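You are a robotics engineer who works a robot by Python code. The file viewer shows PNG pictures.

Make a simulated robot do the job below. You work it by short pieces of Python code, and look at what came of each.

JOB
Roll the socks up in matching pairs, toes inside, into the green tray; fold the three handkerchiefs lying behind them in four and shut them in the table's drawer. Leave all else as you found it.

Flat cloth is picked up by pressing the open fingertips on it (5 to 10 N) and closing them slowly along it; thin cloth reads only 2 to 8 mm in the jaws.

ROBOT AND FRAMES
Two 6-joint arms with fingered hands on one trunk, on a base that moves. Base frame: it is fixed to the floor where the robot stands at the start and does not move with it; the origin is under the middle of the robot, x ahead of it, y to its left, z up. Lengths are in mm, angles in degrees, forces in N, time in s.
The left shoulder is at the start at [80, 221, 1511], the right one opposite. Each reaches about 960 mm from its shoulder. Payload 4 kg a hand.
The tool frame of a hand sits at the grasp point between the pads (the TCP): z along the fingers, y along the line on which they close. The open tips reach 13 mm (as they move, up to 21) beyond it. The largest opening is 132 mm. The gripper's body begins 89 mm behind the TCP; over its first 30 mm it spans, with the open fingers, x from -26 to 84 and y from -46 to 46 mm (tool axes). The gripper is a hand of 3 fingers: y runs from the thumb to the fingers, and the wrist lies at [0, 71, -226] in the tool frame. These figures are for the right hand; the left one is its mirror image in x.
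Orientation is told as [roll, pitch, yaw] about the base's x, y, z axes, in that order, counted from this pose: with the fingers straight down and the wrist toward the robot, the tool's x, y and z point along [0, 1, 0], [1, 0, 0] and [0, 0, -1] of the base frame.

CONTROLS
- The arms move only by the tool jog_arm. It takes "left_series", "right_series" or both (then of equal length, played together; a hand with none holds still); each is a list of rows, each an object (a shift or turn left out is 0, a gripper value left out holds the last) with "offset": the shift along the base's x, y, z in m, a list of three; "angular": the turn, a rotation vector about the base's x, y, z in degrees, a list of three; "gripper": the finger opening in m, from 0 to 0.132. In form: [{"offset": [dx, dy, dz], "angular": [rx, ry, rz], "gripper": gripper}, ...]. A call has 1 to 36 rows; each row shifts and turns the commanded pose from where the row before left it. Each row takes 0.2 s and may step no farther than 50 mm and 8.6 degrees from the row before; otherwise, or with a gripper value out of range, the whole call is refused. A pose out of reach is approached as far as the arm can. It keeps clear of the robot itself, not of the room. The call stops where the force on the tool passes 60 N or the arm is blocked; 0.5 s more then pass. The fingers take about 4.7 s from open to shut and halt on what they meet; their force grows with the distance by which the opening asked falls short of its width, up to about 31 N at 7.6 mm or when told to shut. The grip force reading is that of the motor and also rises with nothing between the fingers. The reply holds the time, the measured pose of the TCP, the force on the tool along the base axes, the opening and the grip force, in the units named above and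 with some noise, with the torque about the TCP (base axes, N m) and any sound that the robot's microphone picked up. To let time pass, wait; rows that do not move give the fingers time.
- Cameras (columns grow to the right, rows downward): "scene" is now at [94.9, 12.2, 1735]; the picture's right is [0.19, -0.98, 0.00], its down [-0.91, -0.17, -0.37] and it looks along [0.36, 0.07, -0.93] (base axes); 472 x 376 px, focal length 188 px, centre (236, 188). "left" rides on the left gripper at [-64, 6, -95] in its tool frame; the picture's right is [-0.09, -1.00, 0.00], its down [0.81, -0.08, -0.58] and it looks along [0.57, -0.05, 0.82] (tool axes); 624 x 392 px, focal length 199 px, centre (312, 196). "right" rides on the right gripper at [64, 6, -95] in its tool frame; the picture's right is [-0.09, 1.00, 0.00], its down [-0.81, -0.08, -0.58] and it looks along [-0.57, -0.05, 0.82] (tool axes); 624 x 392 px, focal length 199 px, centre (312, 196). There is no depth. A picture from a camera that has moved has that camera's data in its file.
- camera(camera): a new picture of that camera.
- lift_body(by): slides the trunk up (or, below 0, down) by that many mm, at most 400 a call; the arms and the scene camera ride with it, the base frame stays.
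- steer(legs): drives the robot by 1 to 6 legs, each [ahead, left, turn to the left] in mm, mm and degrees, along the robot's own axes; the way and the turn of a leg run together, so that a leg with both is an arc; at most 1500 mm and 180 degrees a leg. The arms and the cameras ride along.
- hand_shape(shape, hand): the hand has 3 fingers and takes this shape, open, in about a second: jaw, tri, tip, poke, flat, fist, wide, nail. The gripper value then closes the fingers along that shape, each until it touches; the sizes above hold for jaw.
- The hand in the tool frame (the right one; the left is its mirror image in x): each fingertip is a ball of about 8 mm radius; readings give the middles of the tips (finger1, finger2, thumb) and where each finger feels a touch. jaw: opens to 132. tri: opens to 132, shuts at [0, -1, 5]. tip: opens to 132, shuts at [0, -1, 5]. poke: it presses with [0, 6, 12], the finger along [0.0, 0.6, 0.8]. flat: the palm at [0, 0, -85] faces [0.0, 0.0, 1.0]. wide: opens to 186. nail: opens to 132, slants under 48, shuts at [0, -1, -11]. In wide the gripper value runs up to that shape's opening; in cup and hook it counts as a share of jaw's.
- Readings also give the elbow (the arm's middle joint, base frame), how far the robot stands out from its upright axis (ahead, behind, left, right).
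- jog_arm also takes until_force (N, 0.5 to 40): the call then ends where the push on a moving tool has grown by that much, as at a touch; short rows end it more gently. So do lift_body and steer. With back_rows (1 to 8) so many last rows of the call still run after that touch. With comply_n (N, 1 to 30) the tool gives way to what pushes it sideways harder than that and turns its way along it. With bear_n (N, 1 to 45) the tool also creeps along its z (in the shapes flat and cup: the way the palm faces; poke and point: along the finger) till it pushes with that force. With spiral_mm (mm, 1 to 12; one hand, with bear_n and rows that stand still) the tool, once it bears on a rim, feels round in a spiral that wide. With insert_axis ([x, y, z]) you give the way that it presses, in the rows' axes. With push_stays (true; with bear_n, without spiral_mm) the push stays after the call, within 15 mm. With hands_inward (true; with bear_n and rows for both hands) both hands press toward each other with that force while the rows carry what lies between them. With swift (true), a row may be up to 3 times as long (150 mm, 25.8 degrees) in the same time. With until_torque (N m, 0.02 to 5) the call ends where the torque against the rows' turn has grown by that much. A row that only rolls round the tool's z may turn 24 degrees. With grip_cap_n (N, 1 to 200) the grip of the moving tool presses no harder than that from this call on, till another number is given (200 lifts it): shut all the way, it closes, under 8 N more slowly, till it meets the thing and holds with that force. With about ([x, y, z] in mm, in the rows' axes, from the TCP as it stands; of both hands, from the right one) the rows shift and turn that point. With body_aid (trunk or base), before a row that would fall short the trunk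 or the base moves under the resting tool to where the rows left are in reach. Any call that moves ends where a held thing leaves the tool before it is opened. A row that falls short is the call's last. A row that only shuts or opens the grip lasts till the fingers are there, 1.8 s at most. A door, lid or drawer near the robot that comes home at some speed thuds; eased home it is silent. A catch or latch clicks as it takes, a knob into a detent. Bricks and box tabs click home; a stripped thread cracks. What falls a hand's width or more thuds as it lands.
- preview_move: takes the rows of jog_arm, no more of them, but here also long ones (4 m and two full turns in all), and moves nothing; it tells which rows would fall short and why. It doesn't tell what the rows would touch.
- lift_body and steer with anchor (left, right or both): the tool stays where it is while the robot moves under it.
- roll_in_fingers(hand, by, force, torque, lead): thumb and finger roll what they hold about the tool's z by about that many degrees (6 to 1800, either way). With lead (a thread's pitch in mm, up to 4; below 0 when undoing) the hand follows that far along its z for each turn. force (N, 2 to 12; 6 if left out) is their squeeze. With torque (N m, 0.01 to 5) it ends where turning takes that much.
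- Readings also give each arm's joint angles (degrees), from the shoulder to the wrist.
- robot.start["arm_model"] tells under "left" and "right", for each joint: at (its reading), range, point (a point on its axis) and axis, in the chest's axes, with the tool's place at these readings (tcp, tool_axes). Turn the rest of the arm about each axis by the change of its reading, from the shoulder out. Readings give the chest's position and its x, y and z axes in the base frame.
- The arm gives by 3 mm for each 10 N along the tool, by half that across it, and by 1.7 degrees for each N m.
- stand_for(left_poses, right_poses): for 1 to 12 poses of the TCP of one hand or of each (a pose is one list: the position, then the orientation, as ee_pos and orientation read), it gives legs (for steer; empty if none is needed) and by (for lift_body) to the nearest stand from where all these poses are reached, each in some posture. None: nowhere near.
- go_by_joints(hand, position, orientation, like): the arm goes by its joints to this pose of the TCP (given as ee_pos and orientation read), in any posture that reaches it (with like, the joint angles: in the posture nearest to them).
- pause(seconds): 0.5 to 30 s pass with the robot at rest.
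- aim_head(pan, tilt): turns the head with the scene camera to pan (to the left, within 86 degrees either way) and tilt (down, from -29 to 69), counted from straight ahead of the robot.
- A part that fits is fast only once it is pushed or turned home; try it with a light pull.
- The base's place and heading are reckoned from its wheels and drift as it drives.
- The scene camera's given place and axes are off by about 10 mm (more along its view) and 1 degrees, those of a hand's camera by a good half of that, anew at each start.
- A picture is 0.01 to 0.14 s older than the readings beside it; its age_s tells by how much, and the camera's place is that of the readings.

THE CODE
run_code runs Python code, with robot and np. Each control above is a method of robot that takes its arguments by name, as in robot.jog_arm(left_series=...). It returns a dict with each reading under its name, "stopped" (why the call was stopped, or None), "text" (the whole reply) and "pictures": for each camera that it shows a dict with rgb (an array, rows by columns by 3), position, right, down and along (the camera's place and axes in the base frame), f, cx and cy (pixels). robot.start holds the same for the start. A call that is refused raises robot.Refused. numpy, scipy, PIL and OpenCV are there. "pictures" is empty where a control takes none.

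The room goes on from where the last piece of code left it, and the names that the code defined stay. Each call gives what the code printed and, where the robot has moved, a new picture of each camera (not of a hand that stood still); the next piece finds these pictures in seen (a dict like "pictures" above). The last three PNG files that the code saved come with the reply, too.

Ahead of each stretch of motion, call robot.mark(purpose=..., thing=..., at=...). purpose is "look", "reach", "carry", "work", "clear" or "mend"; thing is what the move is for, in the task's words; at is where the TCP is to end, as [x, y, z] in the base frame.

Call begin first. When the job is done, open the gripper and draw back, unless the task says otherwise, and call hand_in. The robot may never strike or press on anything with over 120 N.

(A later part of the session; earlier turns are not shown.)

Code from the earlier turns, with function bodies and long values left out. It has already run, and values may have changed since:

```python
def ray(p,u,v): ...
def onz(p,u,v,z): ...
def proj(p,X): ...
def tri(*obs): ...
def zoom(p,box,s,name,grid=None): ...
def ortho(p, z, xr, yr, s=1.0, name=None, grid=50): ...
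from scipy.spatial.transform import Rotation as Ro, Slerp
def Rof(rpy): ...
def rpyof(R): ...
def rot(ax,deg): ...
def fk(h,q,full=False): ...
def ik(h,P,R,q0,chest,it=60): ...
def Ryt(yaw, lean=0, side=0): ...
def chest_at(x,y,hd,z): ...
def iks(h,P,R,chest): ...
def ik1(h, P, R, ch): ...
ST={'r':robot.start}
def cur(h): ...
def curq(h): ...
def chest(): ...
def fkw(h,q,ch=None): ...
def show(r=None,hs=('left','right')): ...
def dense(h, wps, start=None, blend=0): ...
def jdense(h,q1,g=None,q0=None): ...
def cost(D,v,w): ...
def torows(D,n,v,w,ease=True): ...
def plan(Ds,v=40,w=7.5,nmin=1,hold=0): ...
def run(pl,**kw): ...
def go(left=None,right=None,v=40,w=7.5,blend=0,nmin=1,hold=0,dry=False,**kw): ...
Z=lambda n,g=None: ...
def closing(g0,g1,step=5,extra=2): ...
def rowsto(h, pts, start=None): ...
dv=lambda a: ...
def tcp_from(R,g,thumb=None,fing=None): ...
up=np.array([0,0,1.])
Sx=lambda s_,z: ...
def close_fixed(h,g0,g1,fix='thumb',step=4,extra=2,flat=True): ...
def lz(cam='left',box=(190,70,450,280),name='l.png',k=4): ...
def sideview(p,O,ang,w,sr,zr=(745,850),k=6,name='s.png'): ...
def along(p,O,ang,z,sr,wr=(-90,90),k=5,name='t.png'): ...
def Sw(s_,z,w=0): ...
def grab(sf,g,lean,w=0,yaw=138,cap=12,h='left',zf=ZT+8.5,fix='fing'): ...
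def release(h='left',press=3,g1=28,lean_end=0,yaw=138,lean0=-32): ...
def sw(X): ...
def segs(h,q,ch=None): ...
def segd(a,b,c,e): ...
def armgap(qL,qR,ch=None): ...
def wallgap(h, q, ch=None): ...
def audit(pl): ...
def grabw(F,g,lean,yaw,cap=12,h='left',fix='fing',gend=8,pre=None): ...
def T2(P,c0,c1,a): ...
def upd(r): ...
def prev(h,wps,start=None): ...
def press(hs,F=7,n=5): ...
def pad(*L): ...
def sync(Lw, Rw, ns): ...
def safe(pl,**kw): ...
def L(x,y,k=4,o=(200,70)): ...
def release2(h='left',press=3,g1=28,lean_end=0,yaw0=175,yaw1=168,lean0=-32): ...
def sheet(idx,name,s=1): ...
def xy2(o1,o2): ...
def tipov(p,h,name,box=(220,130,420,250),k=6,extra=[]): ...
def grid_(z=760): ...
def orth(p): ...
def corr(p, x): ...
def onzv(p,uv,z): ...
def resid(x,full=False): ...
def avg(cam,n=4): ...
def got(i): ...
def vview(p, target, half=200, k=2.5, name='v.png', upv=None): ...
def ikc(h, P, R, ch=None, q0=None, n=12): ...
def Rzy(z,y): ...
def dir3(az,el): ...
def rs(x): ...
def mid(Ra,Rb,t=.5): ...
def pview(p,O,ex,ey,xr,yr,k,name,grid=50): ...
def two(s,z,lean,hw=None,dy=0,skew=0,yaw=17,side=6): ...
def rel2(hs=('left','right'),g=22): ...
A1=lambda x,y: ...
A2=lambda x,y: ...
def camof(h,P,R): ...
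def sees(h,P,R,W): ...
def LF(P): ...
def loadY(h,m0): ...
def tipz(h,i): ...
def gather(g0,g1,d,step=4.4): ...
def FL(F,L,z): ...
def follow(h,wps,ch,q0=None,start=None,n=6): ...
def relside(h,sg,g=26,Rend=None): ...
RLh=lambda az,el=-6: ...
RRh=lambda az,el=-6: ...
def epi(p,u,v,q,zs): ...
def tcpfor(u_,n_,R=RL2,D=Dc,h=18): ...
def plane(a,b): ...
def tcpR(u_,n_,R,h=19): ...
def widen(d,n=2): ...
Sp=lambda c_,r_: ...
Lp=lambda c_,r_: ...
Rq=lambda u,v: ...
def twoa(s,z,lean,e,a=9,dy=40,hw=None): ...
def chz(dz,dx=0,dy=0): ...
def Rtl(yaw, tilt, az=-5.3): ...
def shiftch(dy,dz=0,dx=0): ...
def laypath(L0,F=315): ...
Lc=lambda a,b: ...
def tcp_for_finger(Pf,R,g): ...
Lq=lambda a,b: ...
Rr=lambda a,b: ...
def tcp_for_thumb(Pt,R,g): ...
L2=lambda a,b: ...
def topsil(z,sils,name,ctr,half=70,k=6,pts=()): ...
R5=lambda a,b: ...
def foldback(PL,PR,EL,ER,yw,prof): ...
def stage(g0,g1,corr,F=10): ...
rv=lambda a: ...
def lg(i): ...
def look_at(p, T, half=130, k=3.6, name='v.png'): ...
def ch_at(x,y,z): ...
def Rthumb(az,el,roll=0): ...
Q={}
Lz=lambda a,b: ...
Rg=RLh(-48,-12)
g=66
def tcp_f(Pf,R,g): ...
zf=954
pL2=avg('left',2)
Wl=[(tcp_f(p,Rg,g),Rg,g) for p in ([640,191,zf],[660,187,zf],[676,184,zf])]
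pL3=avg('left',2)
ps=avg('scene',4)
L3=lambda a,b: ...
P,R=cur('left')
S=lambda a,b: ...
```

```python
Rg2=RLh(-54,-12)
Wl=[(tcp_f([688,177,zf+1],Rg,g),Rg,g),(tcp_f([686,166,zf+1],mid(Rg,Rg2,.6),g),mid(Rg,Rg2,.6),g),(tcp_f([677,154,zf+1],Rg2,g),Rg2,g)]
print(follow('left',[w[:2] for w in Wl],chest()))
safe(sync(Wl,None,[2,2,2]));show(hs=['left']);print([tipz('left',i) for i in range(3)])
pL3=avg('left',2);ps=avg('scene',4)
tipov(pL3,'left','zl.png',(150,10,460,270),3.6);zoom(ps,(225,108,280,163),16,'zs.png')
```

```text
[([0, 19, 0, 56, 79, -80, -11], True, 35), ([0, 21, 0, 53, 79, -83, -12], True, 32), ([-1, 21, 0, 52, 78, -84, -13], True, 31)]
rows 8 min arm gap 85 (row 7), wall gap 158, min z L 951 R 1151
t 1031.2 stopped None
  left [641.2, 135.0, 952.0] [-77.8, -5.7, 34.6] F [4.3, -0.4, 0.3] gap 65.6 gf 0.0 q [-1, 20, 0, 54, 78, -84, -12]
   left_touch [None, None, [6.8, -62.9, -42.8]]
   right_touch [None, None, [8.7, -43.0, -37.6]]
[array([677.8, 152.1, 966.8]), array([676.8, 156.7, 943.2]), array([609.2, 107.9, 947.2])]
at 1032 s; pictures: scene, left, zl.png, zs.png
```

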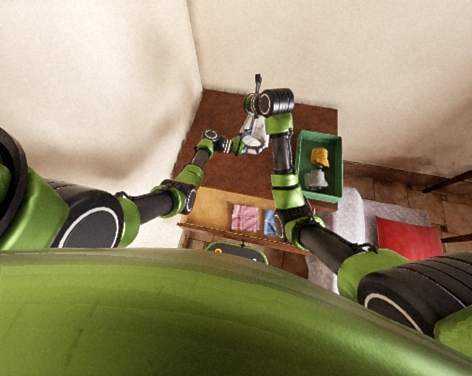

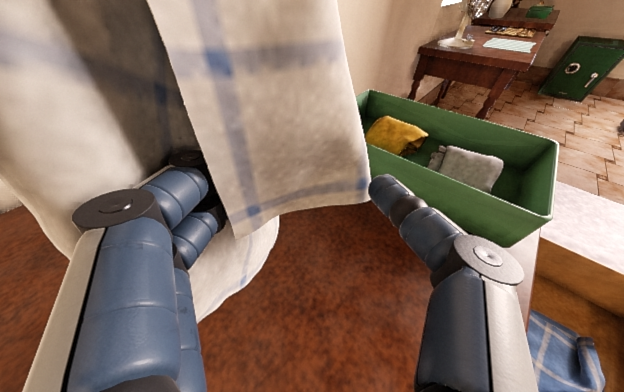

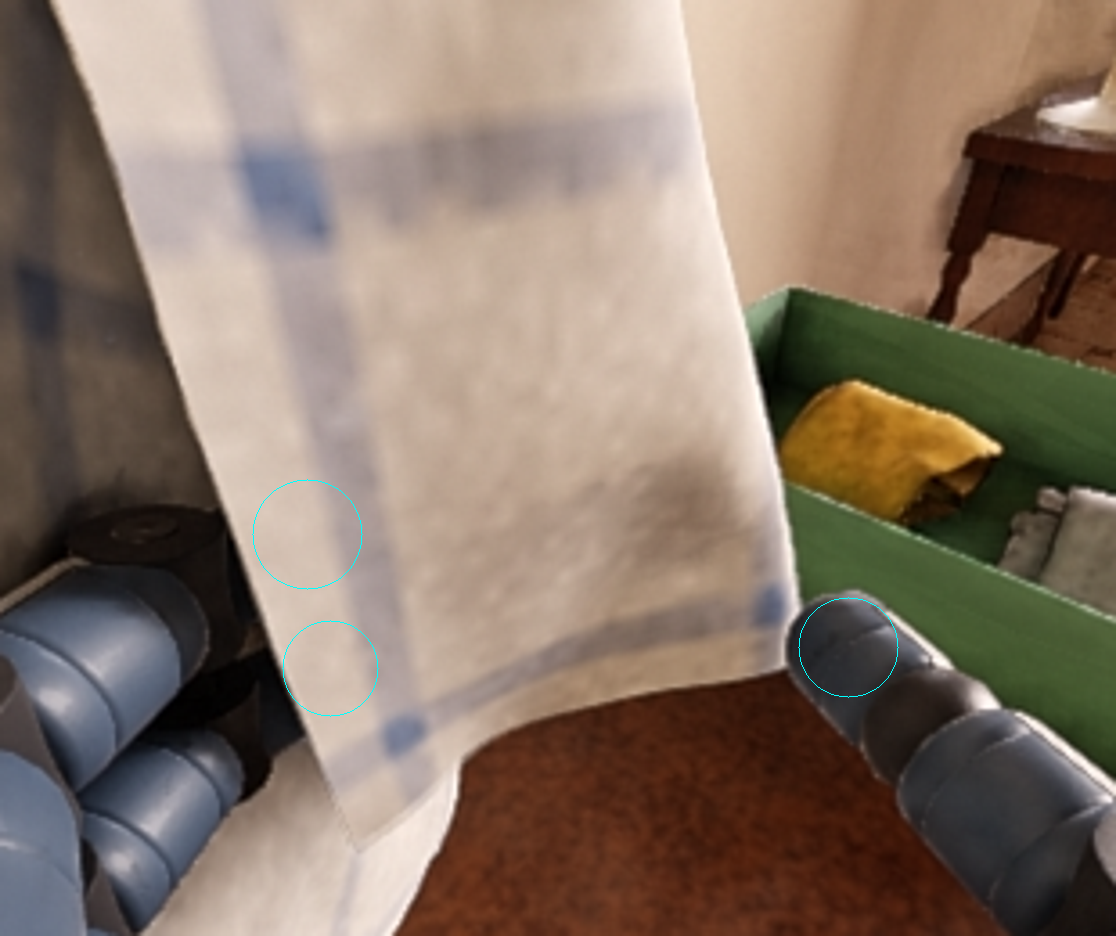

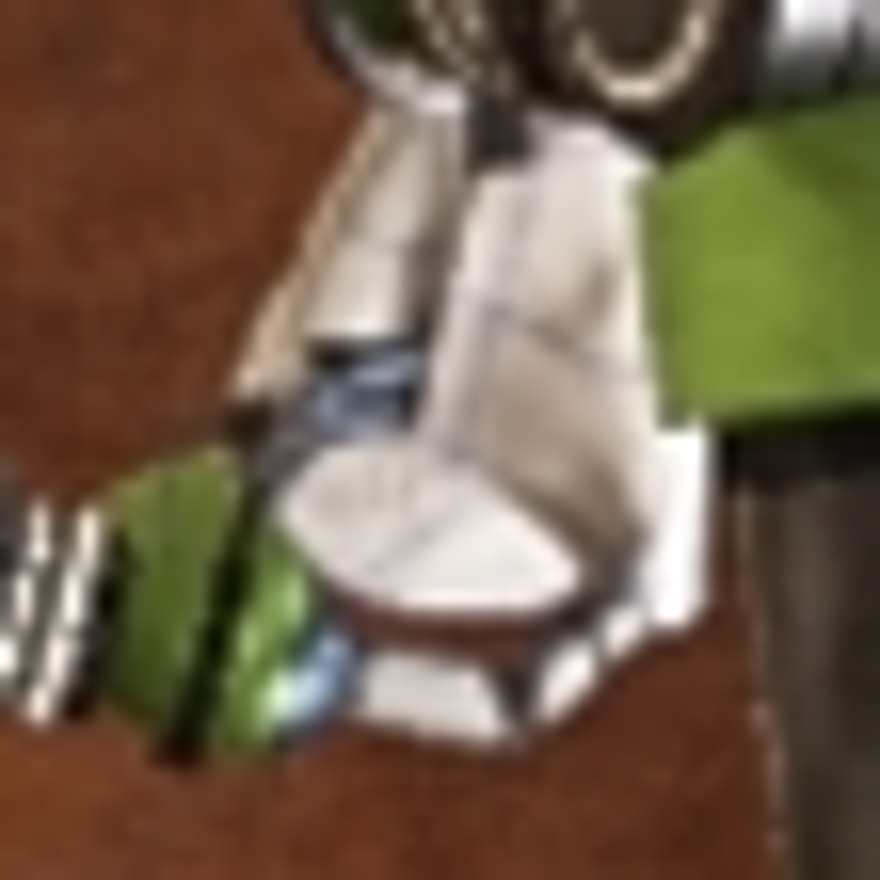

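```python
Pf=(tipz('left',0)+tipz('left',1))/2;zt=Rg2[:,2];yt=Rg2[:,1]
pts_=[]
for i,gg in enumerate([60,54,48,42,36,30,24,18,12,6,0,0,0,0]):
    t=min(1,(i+1)/4)
    pts_.append((tcp_f(Pf-zt*12*t-yt*3*t,Rg2,gg),Rg2,gg))
upd(robot.jog_arm(left_series=rowsto('left',pts_),grip_cap_n=18));show()
pL3=avg('left',2)
tipov(pL3,'left','zl.png',(190,40,440,280),4.2)
```

```text
t 1036.8 stopped None
  left [658.2, 160.8, 957.0] [-77.8, -5.7, 34.6] F [3.7, -0.6, 0.4] gap 0.0 gf 17.9 q [2, 23, 0, 50, 77, -87, -13]
  right [664.4, 150.0, 1150.6] [48.7, -13.5, -92.3] F [-0.9, 0.8, 0.0] gap 5.5 gf 15.5 q [-24, 22, 0, 104, 16, -78, 90]
   left_touch [None, None, [6.8, -62.9, -42.8]]
   right_touch [None, None, [8.7, -43.0, -37.6]]
at 1037 s; pictures: scene, left, zl.png
```

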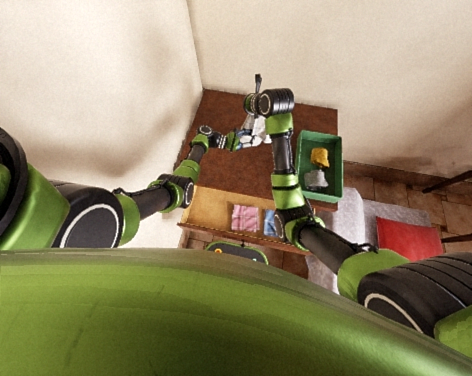

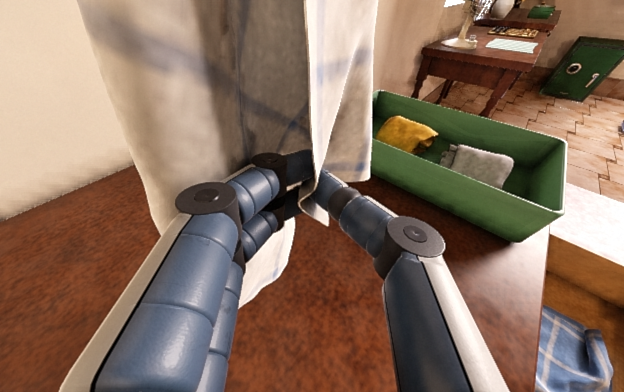

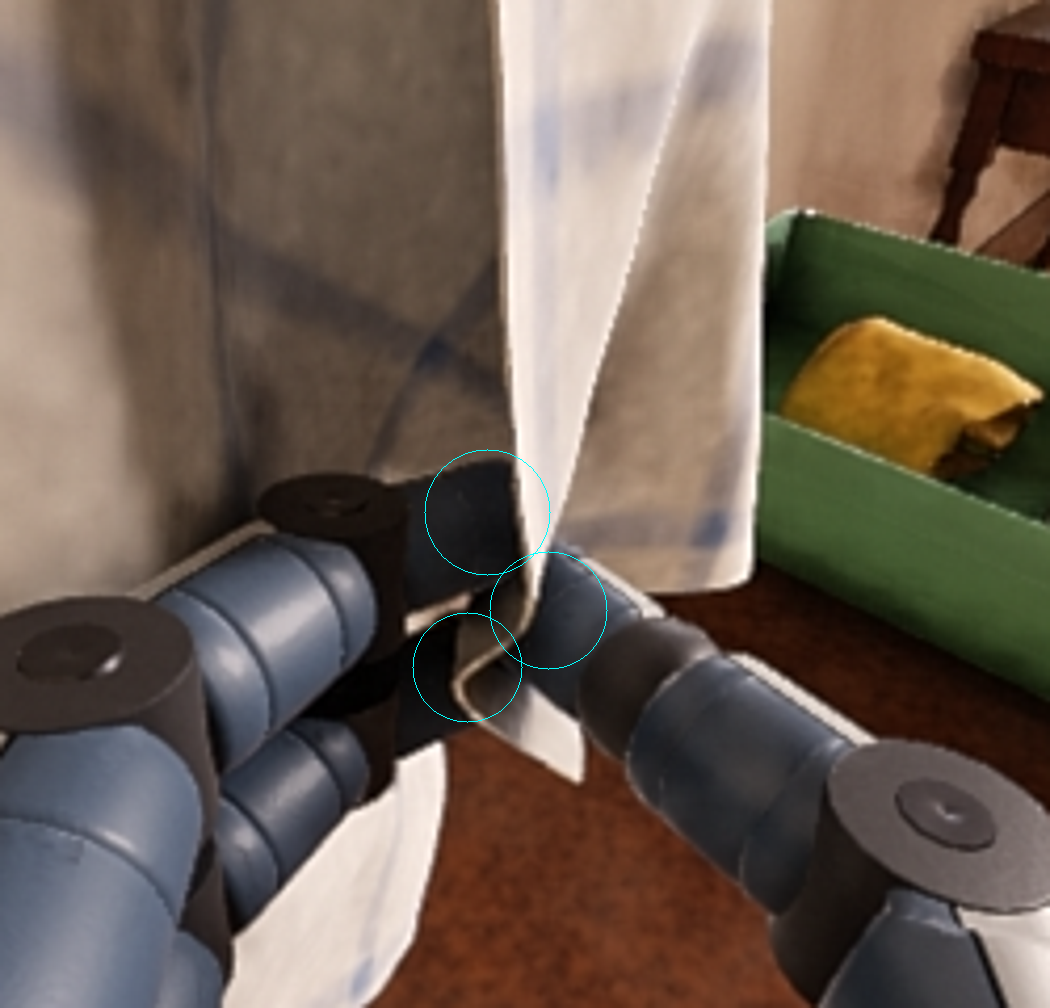

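```python
PL,RL_=cur('left');PR,RR_=cur('right')
(EL,RLe),(ER,RRe)=twoa(45,1095,-64,(0,1),a=0,hw=92)
m0=(PL+PR)/2;m1=(EL+ER)/2;d0=(PL-PR)/np.linalg.norm(PL-PR);d1=(EL-ER)/np.linalg.norm(EL-ER)
ax=np.cross(d0,d1);ang=np.arccos(d0@d1);ax/=np.linalg.norm(ax)
Lw=[];Rw=[]
for t in (.2,.4,.6,.8,1):
    m=m0+(m1-m0)*t+up*20*np.sin(np.pi*t);d=Ro.from_rotvec(ax*ang*t).as_matrix()@d0;hw=[94,92,92,92,92][int(round(t*5))-1]
    Lw.append((m+d*hw,mid(RL_,RLe,t)));Rw.append((m-d*hw,mid(RR_,RRe,t)))
print(EL,ER);print(follow('left',Lw,chest()));print(follow('right',Rw,chest()))
pl=sync(Lw,Rw,[4,4,4,4,4]);o=audit(pl);print(o[:,0].round());print(robot.preview_move(**pl)['text'][:200])
```

```text
[ 600.50052896  274.02898373 1095.        ] [ 583.50434087   90.81563926 1095.        ]
[([4, 16, 0, 72, 64, -90, -6], True, 25), ([5, 11, 0, 89, 51, -94, -3], True, 21), ([4, 8, 0, 101, 38, -97, -3], True, 18), ([1, 5, 0, 112, 25, -99, -5], True, 16), ([-3, 3, 0, 120, 11, -100, -8], True, 15)]
[([-22, 20, 0, 109, 18, -87, 73], True, 28), ([-19, 17, 0, 113, 18, -95, 56], True, 20), ([-17, 13, 0, 116, 16, -99, 37], True, 16), ([-16, 9, 0, 117, 12, -100, 19], True, 15), ([-16, 6, 0, 116, 6, -98, 1], True, 15)]
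rows 22 min arm gap 75 (row 19), wall gap 134, min z L 959 R 1095
[ 86.  84.  85.  87.  88.  90.  91.  93.  95.  96.  98. 101. 103.  99.
  92.  88.  84.  80.  77.  75.  76.  76.]
every row is in reach
left fingertips at the last pose, as now bent (base frame): [[602.0, 261.0, 1098.0], [612.0, 283.0, 1096.0], [602.0, 273.0, 1089.0]]
right fingertips at the last pose, as now ben
at 1037 s; pictures: scene
```

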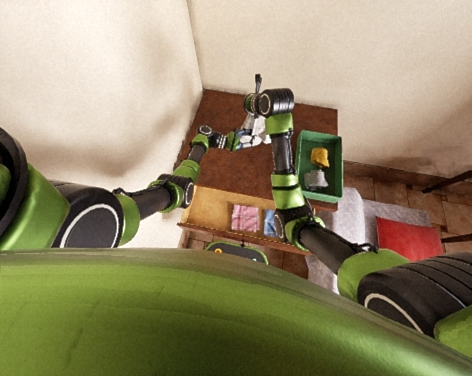

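```python
robot.mark(purpose='work',thing='white handkerchief (spread it)',at=EL.round().tolist())
run(pl);show()
ps=avg('scene',2);pR=avg('right',2);pL=avg('left',2)
zoom(ps,(190,90,320,200),7,'zs.png');tipov(pR,'right','zr.png',(190,70,400,260),5)
```

```text
t 1042.9 stopped None
  left [600.3, 274.3, 1096.1] [-13.4, -63.4, -10.2] F [4.2, 0.9, -0.6] gap 0.0 gf 18.5 q [-3, 3, 0, 120, 11, -100, -7]
  right [583.4, 90.8, 1094.6] [14.0, -63.3, -0.6] F [-1.6, 1.0, 1.7] gap 3.3 gf 15.3 q [-16, 5, 0, 116, 7, -98, 1]
   left_touch [None, None, [6.8, -62.9, -42.8]]
   right_touch [None, None, [8.7, -43.0, -37.6]]
at 1044 s; pictures: scene, right, left, zs.png, zr.png
```

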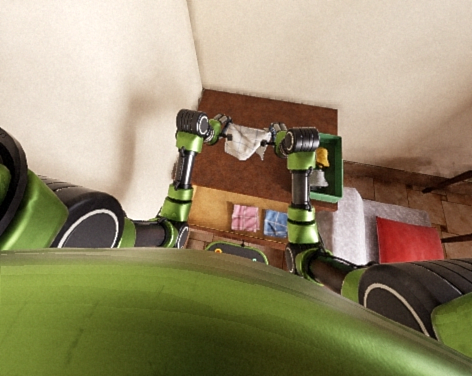

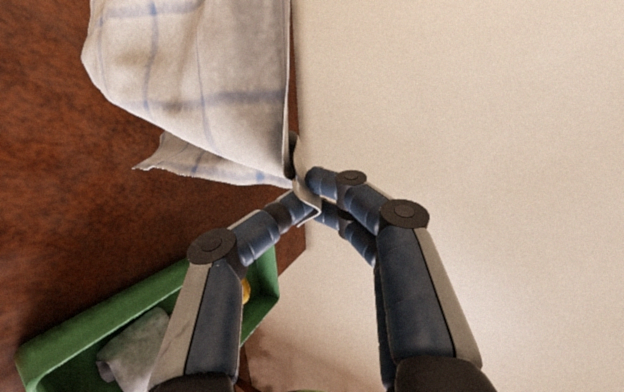

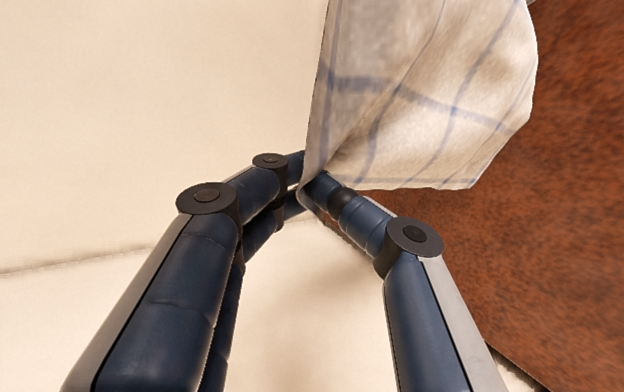

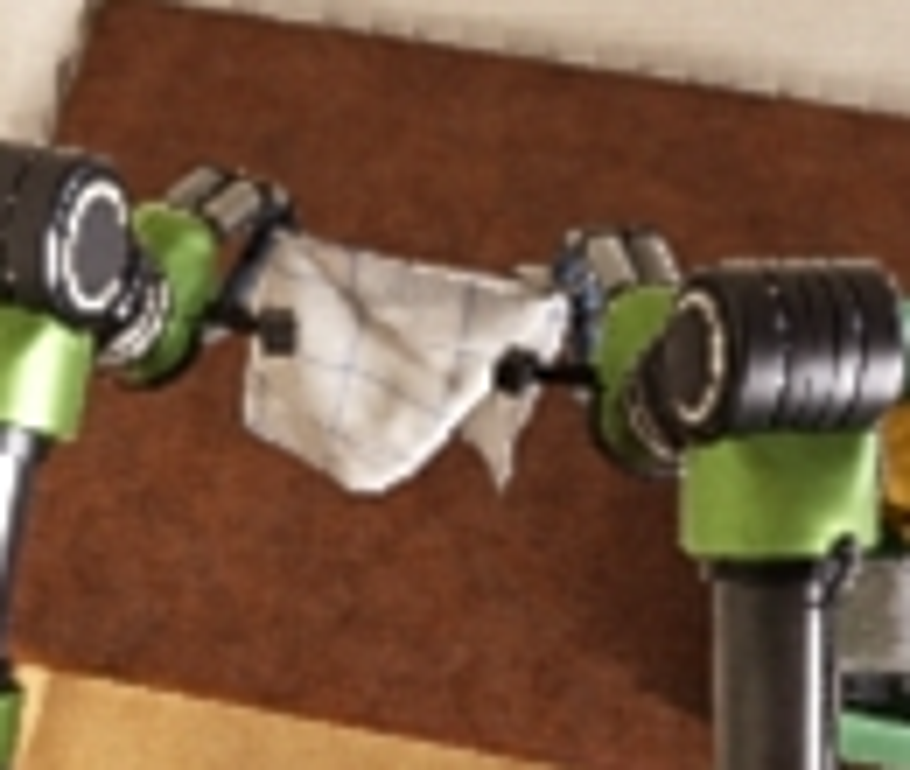

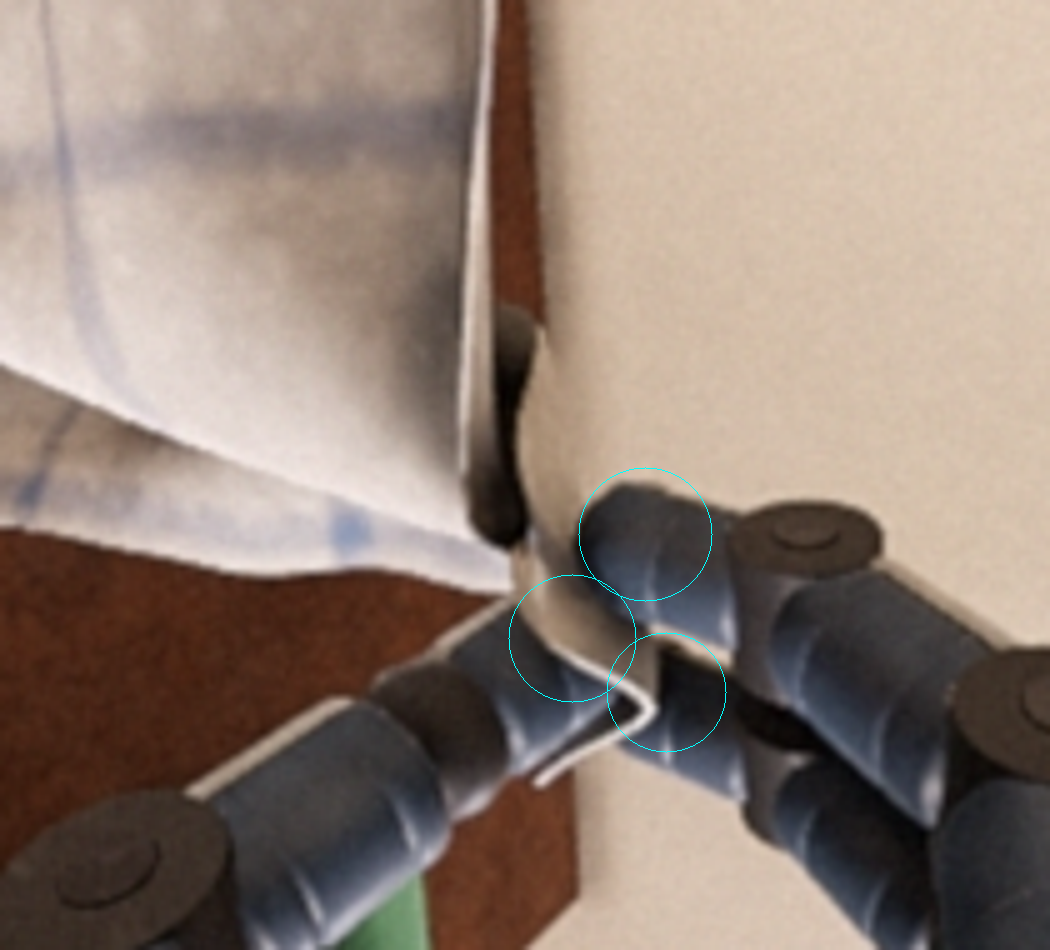

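```python
r=ST['r'];fL0=np.array(r['left_wrist_force']);fR0=np.array(r['right_wrist_force'])
T=widen(8,2)
if T<1.5: T=widen(14,3)
if T<1.5: T=widen(24,4)
show()
ps=avg('scene',2);pR=avg('right',2)
zoom(ps,(190,90,320,200),7,'zs.png');tipov(pR,'right','zr.png',(190,70,400,260),5)
```

```text
dist 191.5 T 0.6
dist 206.0 T 0.5
dist 230.0 T 0.4
t 1047.0 stopped None
  left [602.7, 296.9, 1096.2] [-13.4, -63.4, -10.2] F [4.0, 0.7, -0.1] gap 0.0 gf 17.8 q [0, 2, 0, 120, 12, -101, -10]
  right [580.5, 68.0, 1094.9] [14.0, -63.3, -0.6] F [-1.3, 1.6, 1.3] gap 3.3 gf 15.4 q [-12, 5, 0, 118, 8, -98, -2]
   left_touch [None, None, [6.8, -62.9, -42.8]]
   right_touch [None, None, [8.7, -43.0, -37.6]]
at 1047 s; pictures: scene, right, left, zs.png, zr.png
```

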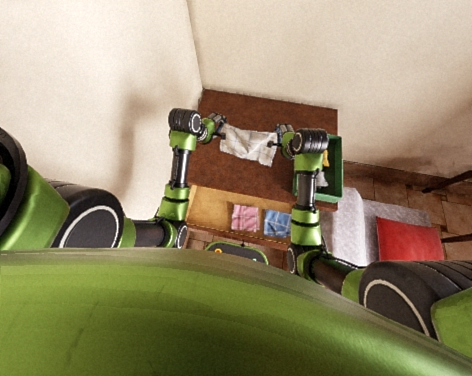

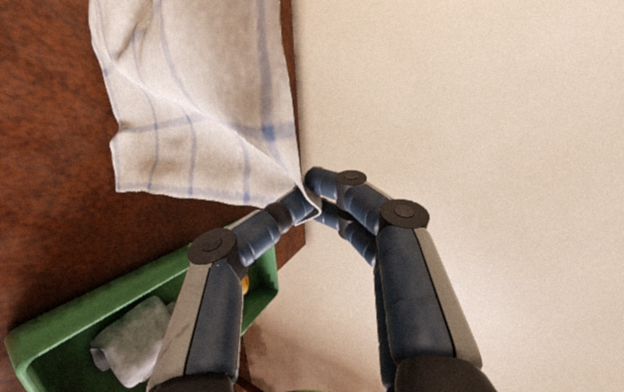

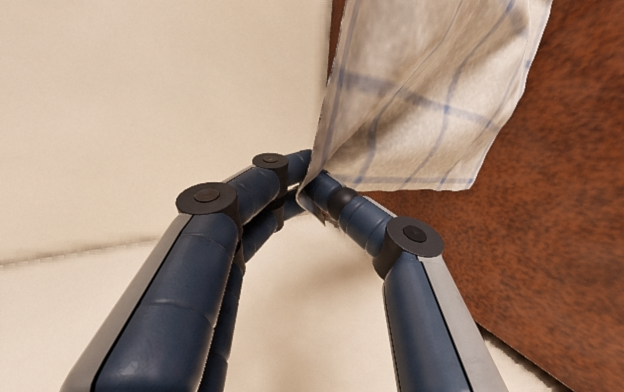

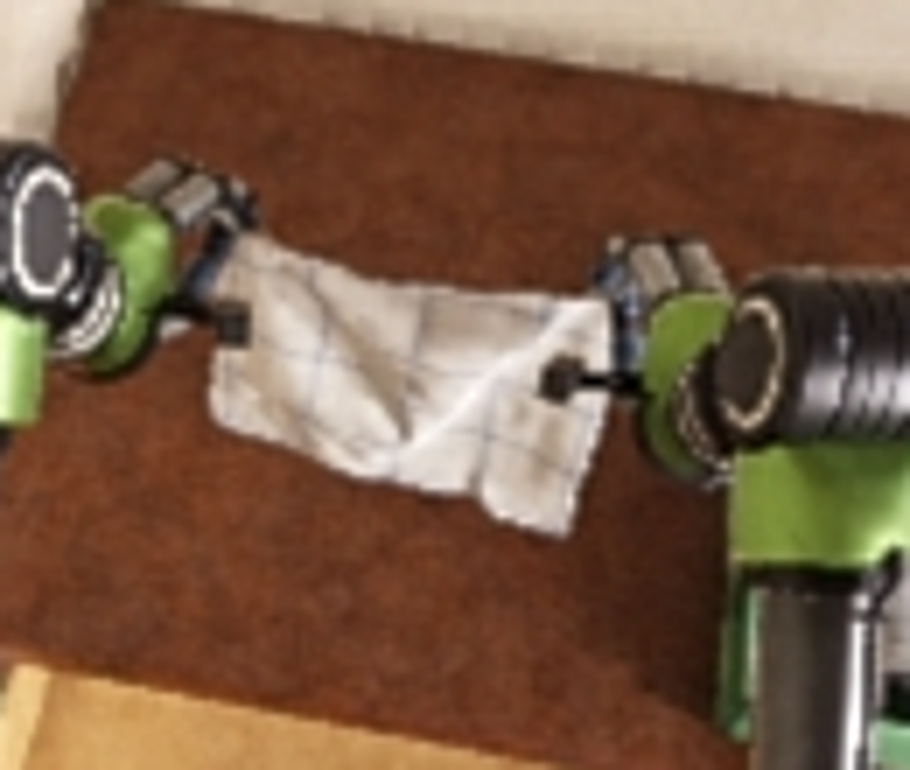

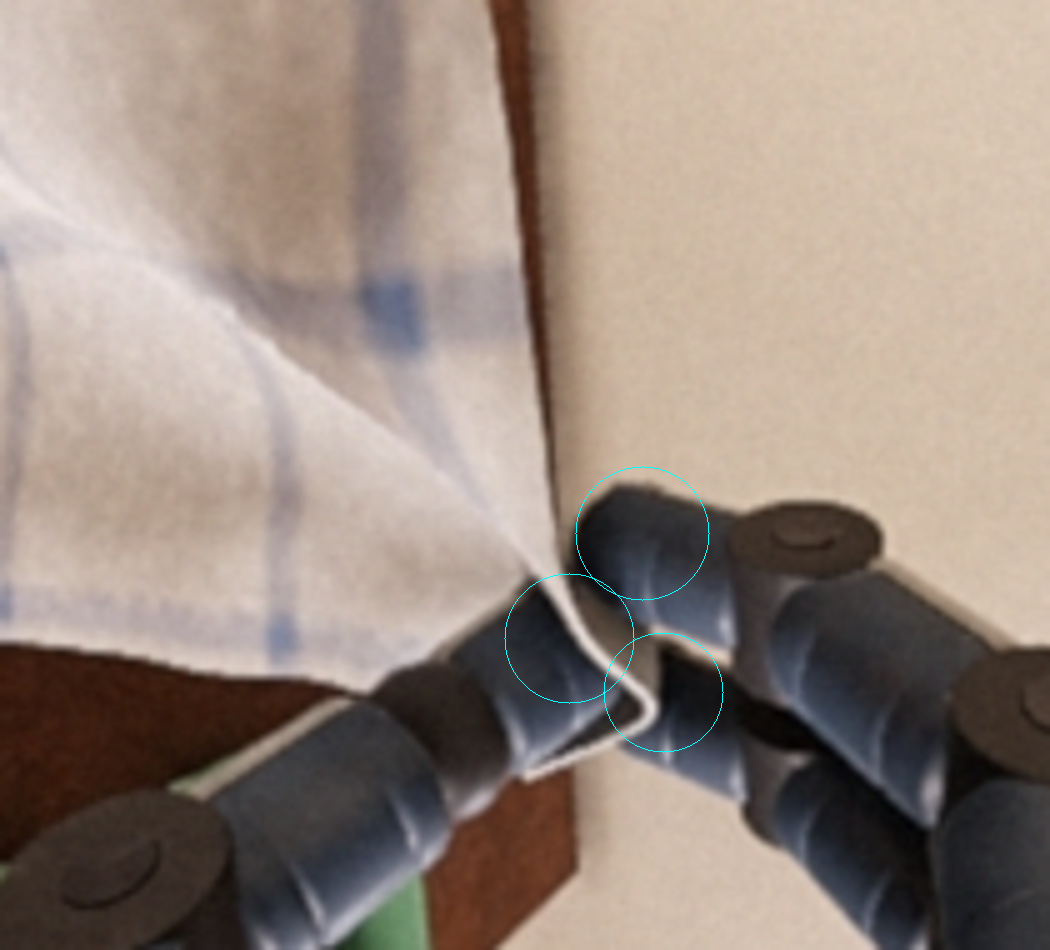

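```python
T=widen(10,2)
if T<1.3: T=widen(6,1)
if T<1.3: T=widen(4,1)
show()
ps=avg('scene',3);pR=avg('right',2);pL=avg('left',2)
zoom(ps,(190,90,320,200),7,'zs.png')
zb=822
ortho(pL,zb,(480,780),(0,400),2.2,'ol.png');ortho(pR,zb,(480,780),(0,400),2.2,'or.png')
```

```text
dist 239.4 T 0.9
dist 245.2 T 2.5
t 1049.0 stopped None
  left [602.7, 304.3, 1096.1] [-13.4, -63.4, -10.2] F [3.8, -1.4, 0.0] gap 0.0 gf 17.3 q [2, 2, 0, 120, 12, -101, -11]
  right [580.0, 60.2, 1094.7] [14.0, -63.3, -0.6] F [-1.7, 3.6, 1.3] gap 3.3 gf 15.0 q [-11, 4, 0, 118, 9, -99, -3]
   left_touch [None, None, [6.8, -62.9, -42.8]]
   right_touch [None, None, [8.7, -43.0, -37.6]]
at 1049 s; pictures: scene, right, left, zs.png, ol.png, or.png
```

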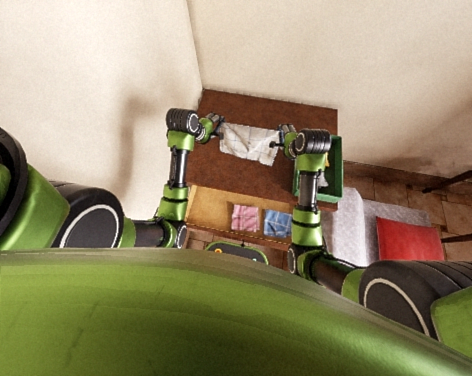

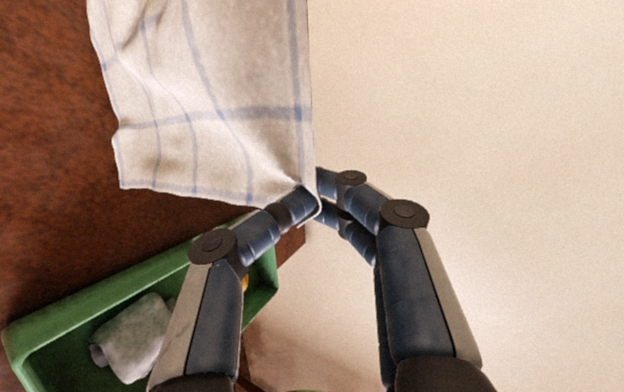

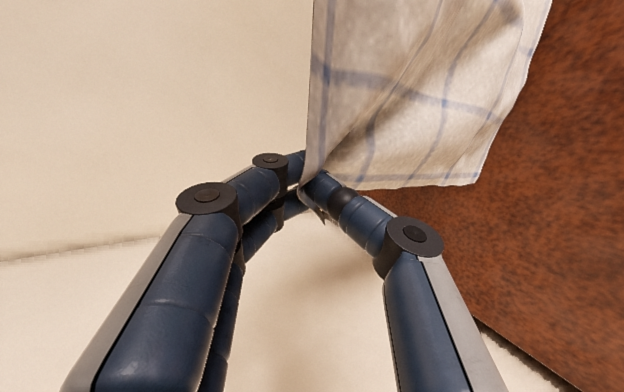

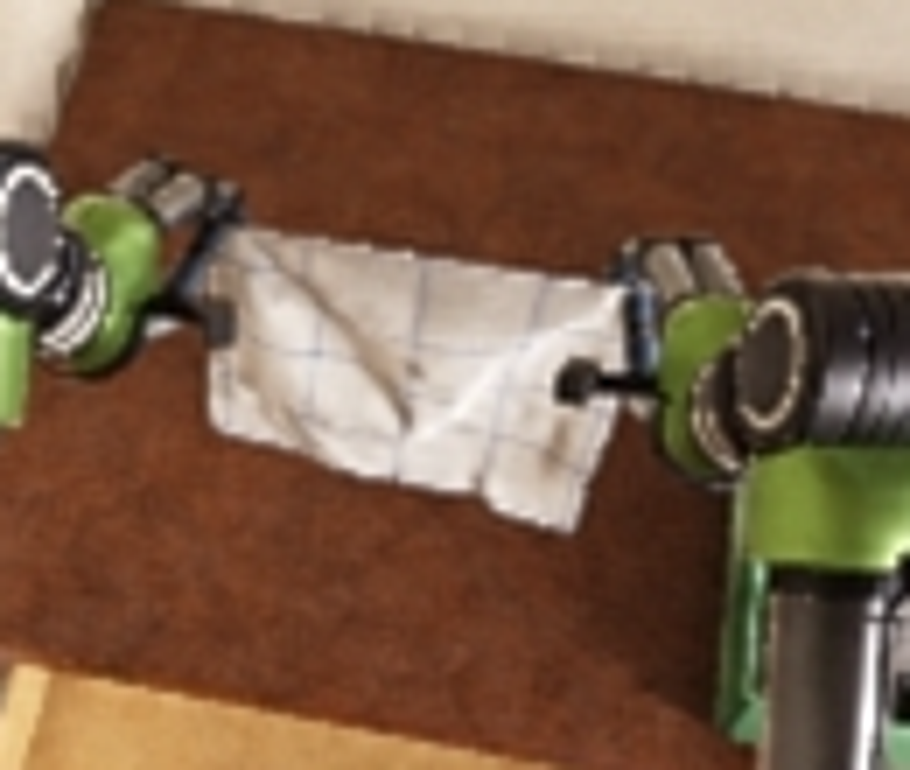

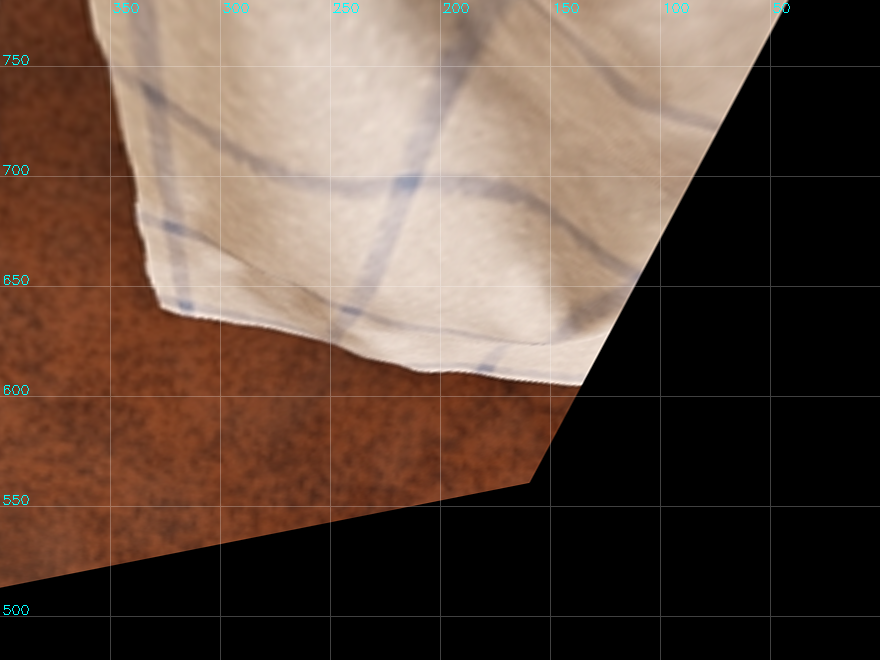

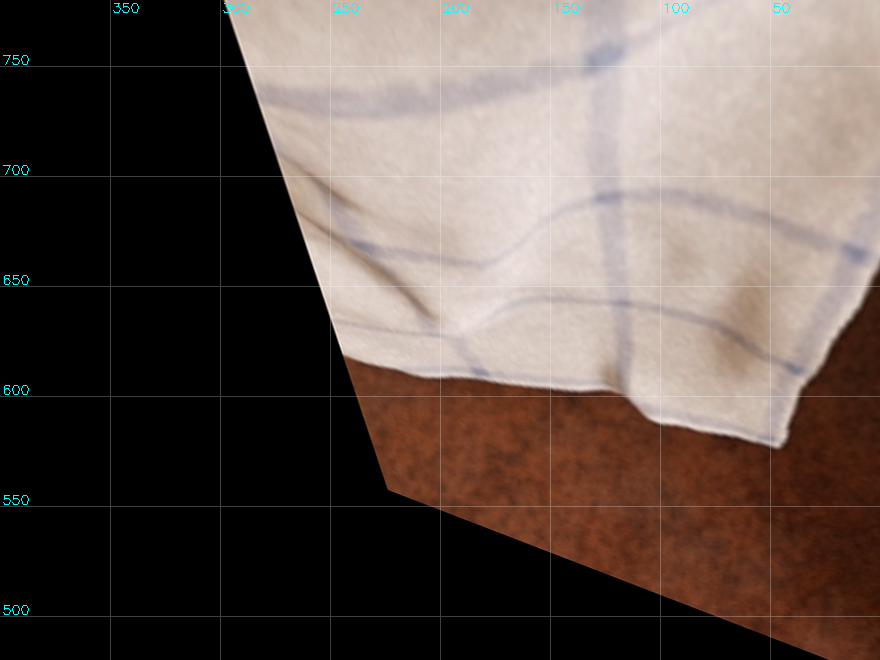

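```python
HW=121.3
W0=[twoa(-12,1090,-64,(0,1),a=0)]
W=[twoa(-6,1014,-62,(0,1),a=0),twoa(52,976,-60,(.2,1),a=0),twoa(128,936,-57,(.35,1),a=0),twoa(184,897,-54,(.35,1),a=0),twoa(198,879,-52,(.3,1),a=0)]
robot.mark(purpose='work',thing='white handkerchief (lay the first half)',at=W[-1][0][0].round().tolist())
safe(sync([W0[0][0]],[W0[0][1]],[5]))
upd(robot.lift_body(by=-42))
safe(sync([w[0] for w in W],[w[1] for w in W],[3,4,5,4,2]));show()
ps=avg('scene',6);ortho(ps,762,(450,900),(-50,450),2,'o.png')
pL=avg('left',2);pR=avg('right',2)
```

```text
rows 7 min arm gap 135 (row 6), wall gap 157, min z L 1090 R 1090
rows 20 min arm gap 131 (row 18), wall gap 158, min z L 879 R 879
t 1056.9 stopped None
  left [754.5, 289.4, 877.3] [-10.3, -51.6, -14.2] F [3.1, -0.1, 0.6] gap 0.0 gf 17.5 q [1, 28, 0, 60, 10, -78, -17]
  right [732.9, 47.1, 878.3] [9.5, -51.7, 4.1] F [-1.4, 2.5, 1.2] gap 3.3 gf 14.5 q [-9, 31, 0, 55, 8, -75, -10]
   left_touch [None, None, [6.8, -62.9, -42.8]]
   right_touch [None, None, [8.7, -43.0, -37.6]]
at 1057 s; pictures: scene, right, left, o.png
```

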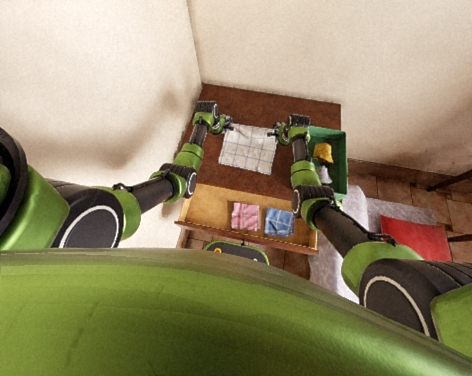

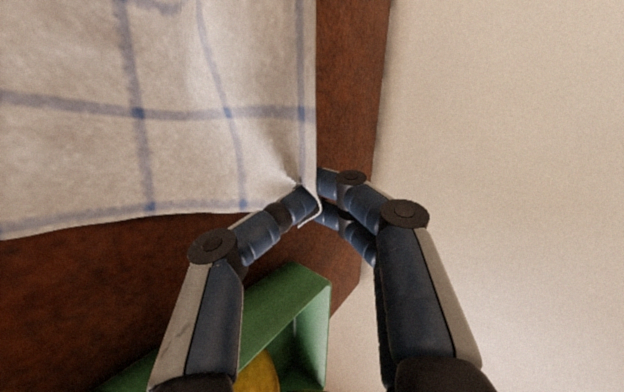

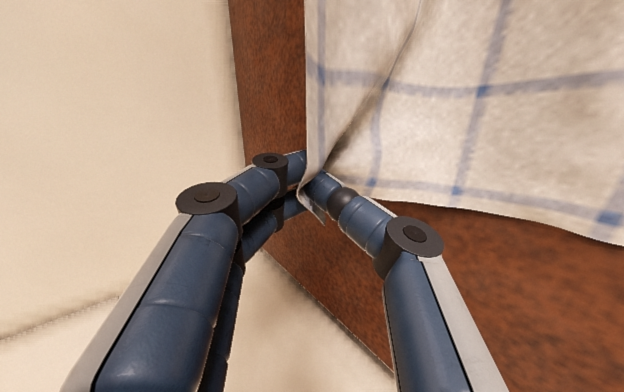

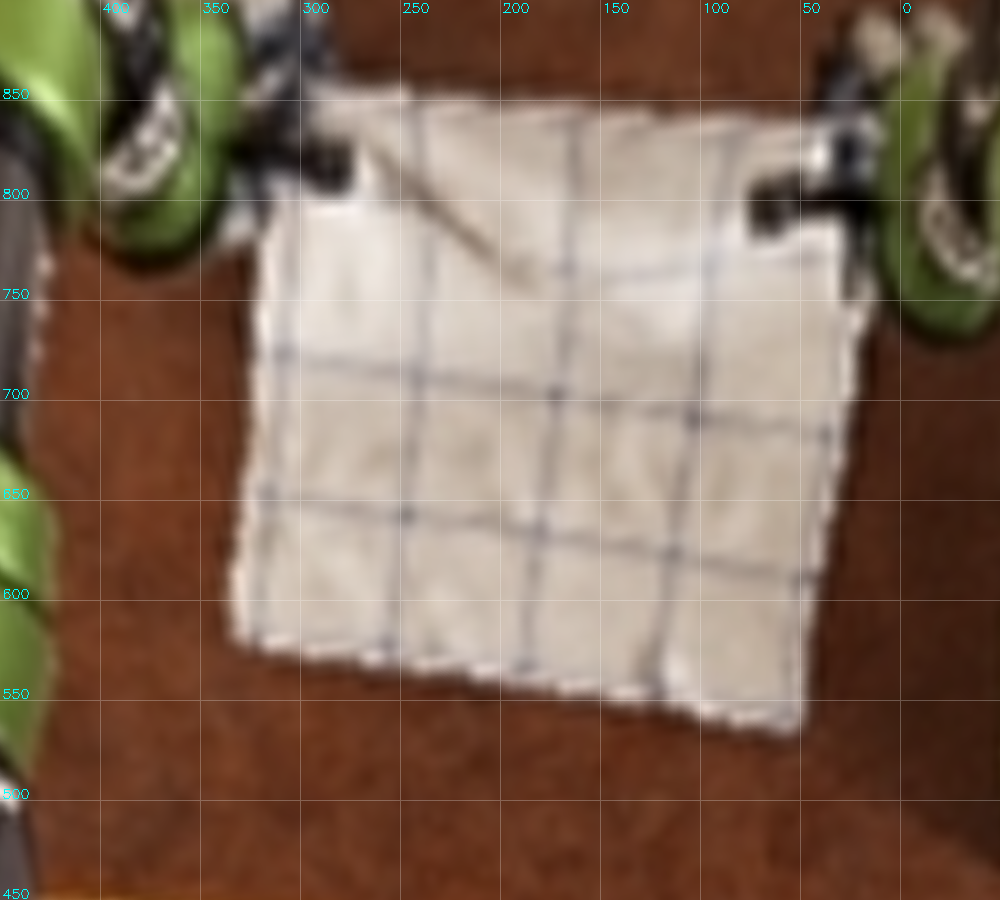

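```python
import inspect
from PIL import Image
ps=avg('scene',4)
ortho(ps,762,(430,900),(-60,520),1.6,'o.png')
Image.fromarray(avg('left',3)['rgb'].astype(np.uint8)).save('l.png')
Image.fromarray(avg('right',3)['rgb'].astype(np.uint8)).save('r.png')
```

```text
at 1057 s; pictures: o.png, l.png, r.png
```

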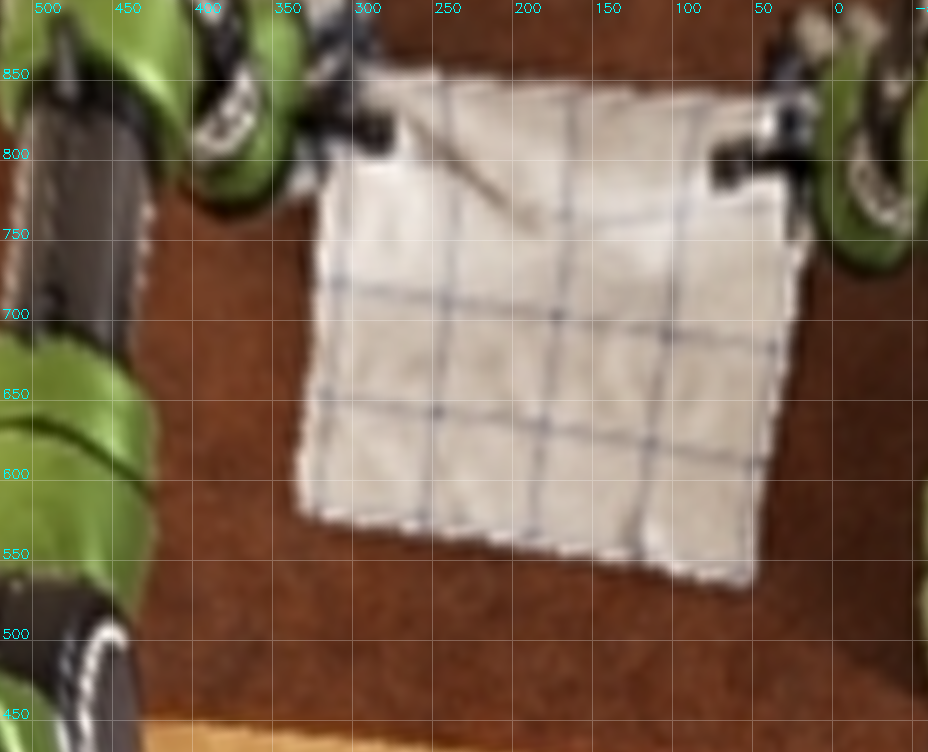

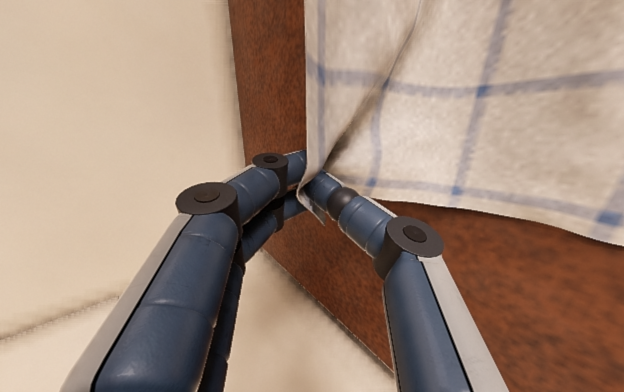

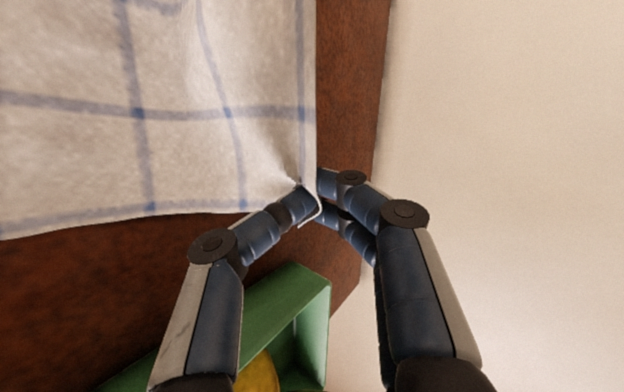

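```python
show()
PL=cur('left')[0];PR=cur('right')[0]
EL=np.array([596,307.5,784.]);ER=np.array([557,68,784.])
Lw,Rw=foldback(PL,PR,EL,ER,-9,[(.35,.08,-49),(.66,.33,-44),(.87,.68,-38),(.96,.88,-36),(1,1,-34)])
pl=sync(Lw,Rw,[4,4,3,2,2])
audit(pl)
print(follow('left',Lw,chest()));print(follow('right',Rw,chest()))
```

```text
t 1056.9 stopped None
  left [754.5, 289.4, 877.3] [-10.3, -51.6, -14.2] F [3.1, -0.1, 0.6] gap 0.0 gf 17.5 q [1, 28, 0, 60, 10, -78, -17]
  right [732.9, 47.1, 878.3] [9.5, -51.7, 4.1] F [-1.4, 2.5, 1.2] gap 3.3 gf 14.5 q [-9, 31, 0, 55, 8, -75, -10]
   left_touch [None, None, [6.8, -62.9, -42.8]]
   right_touch [None, None, [8.7, -43.0, -37.6]]
rows 17 min arm gap 122 (row 16), wall gap 158, min z L 784 R 784
[([1, 20, 0, 72, 8, -85, -18], True, 30), ([1, 15, 0, 77, 7, -90, -19], True, 25), ([0, 14, 0, 75, 5, -92, -19], True, 23), ([0, 13, 0, 73, 4, -92, -19], True, 23), ([-1, 13, 0, 71, 4, -92, -19], True, 23)]
[([-10, 21, 0, 70, 7, -83, -6], True, 32), ([-12, 15, 0, 76, 6, -88, -4], True, 27), ([-13, 13, 0, 75, 6, -91, -2], True, 24), ([-14, 13, 0, 74, 6, -90, -1], True, 24), ([-14, 13, 0, 72, 6, -91, -1], True, 24)]
at 1057 s; pictures: none, as the robot has not moved
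```

```python
robot.mark(purpose='work',thing='white handkerchief: first fold',at=EL.tolist())
r=safe(pl);show(r)
ps=avg('scene',4)
ortho(ps,764,(430,830),(-40,420),2,'o.png')
Image.fromarray(avg('left',3)['rgb'].astype(np.uint8)).save('l.png')
Image.fromarray(avg('right',3)['rgb'].astype(np.uint8)).save('r.png')
```

```text
rows 17 min arm gap 122 (row 16), wall gap 158, min z L 784 R 784
t 1060.9 stopped None
  left [595.8, 308.1, 784.9] [-7.1, -33.7, -22.5] F [2.9, -0.5, 0.3] gap 0.0 gf 17.9 q [-1, 13, 0, 72, 4, -92, -20]
  right [556.5, 68.0, 783.7] [7.6, -34.0, 3.7] F [-0.6, 1.7, 1.4] gap 2.6 gf 15.1 q [-14, 12, 0, 72, 6, -90, -1]
at 1061 s; pictures: scene, right, left, o.png, l.png, r.png
```

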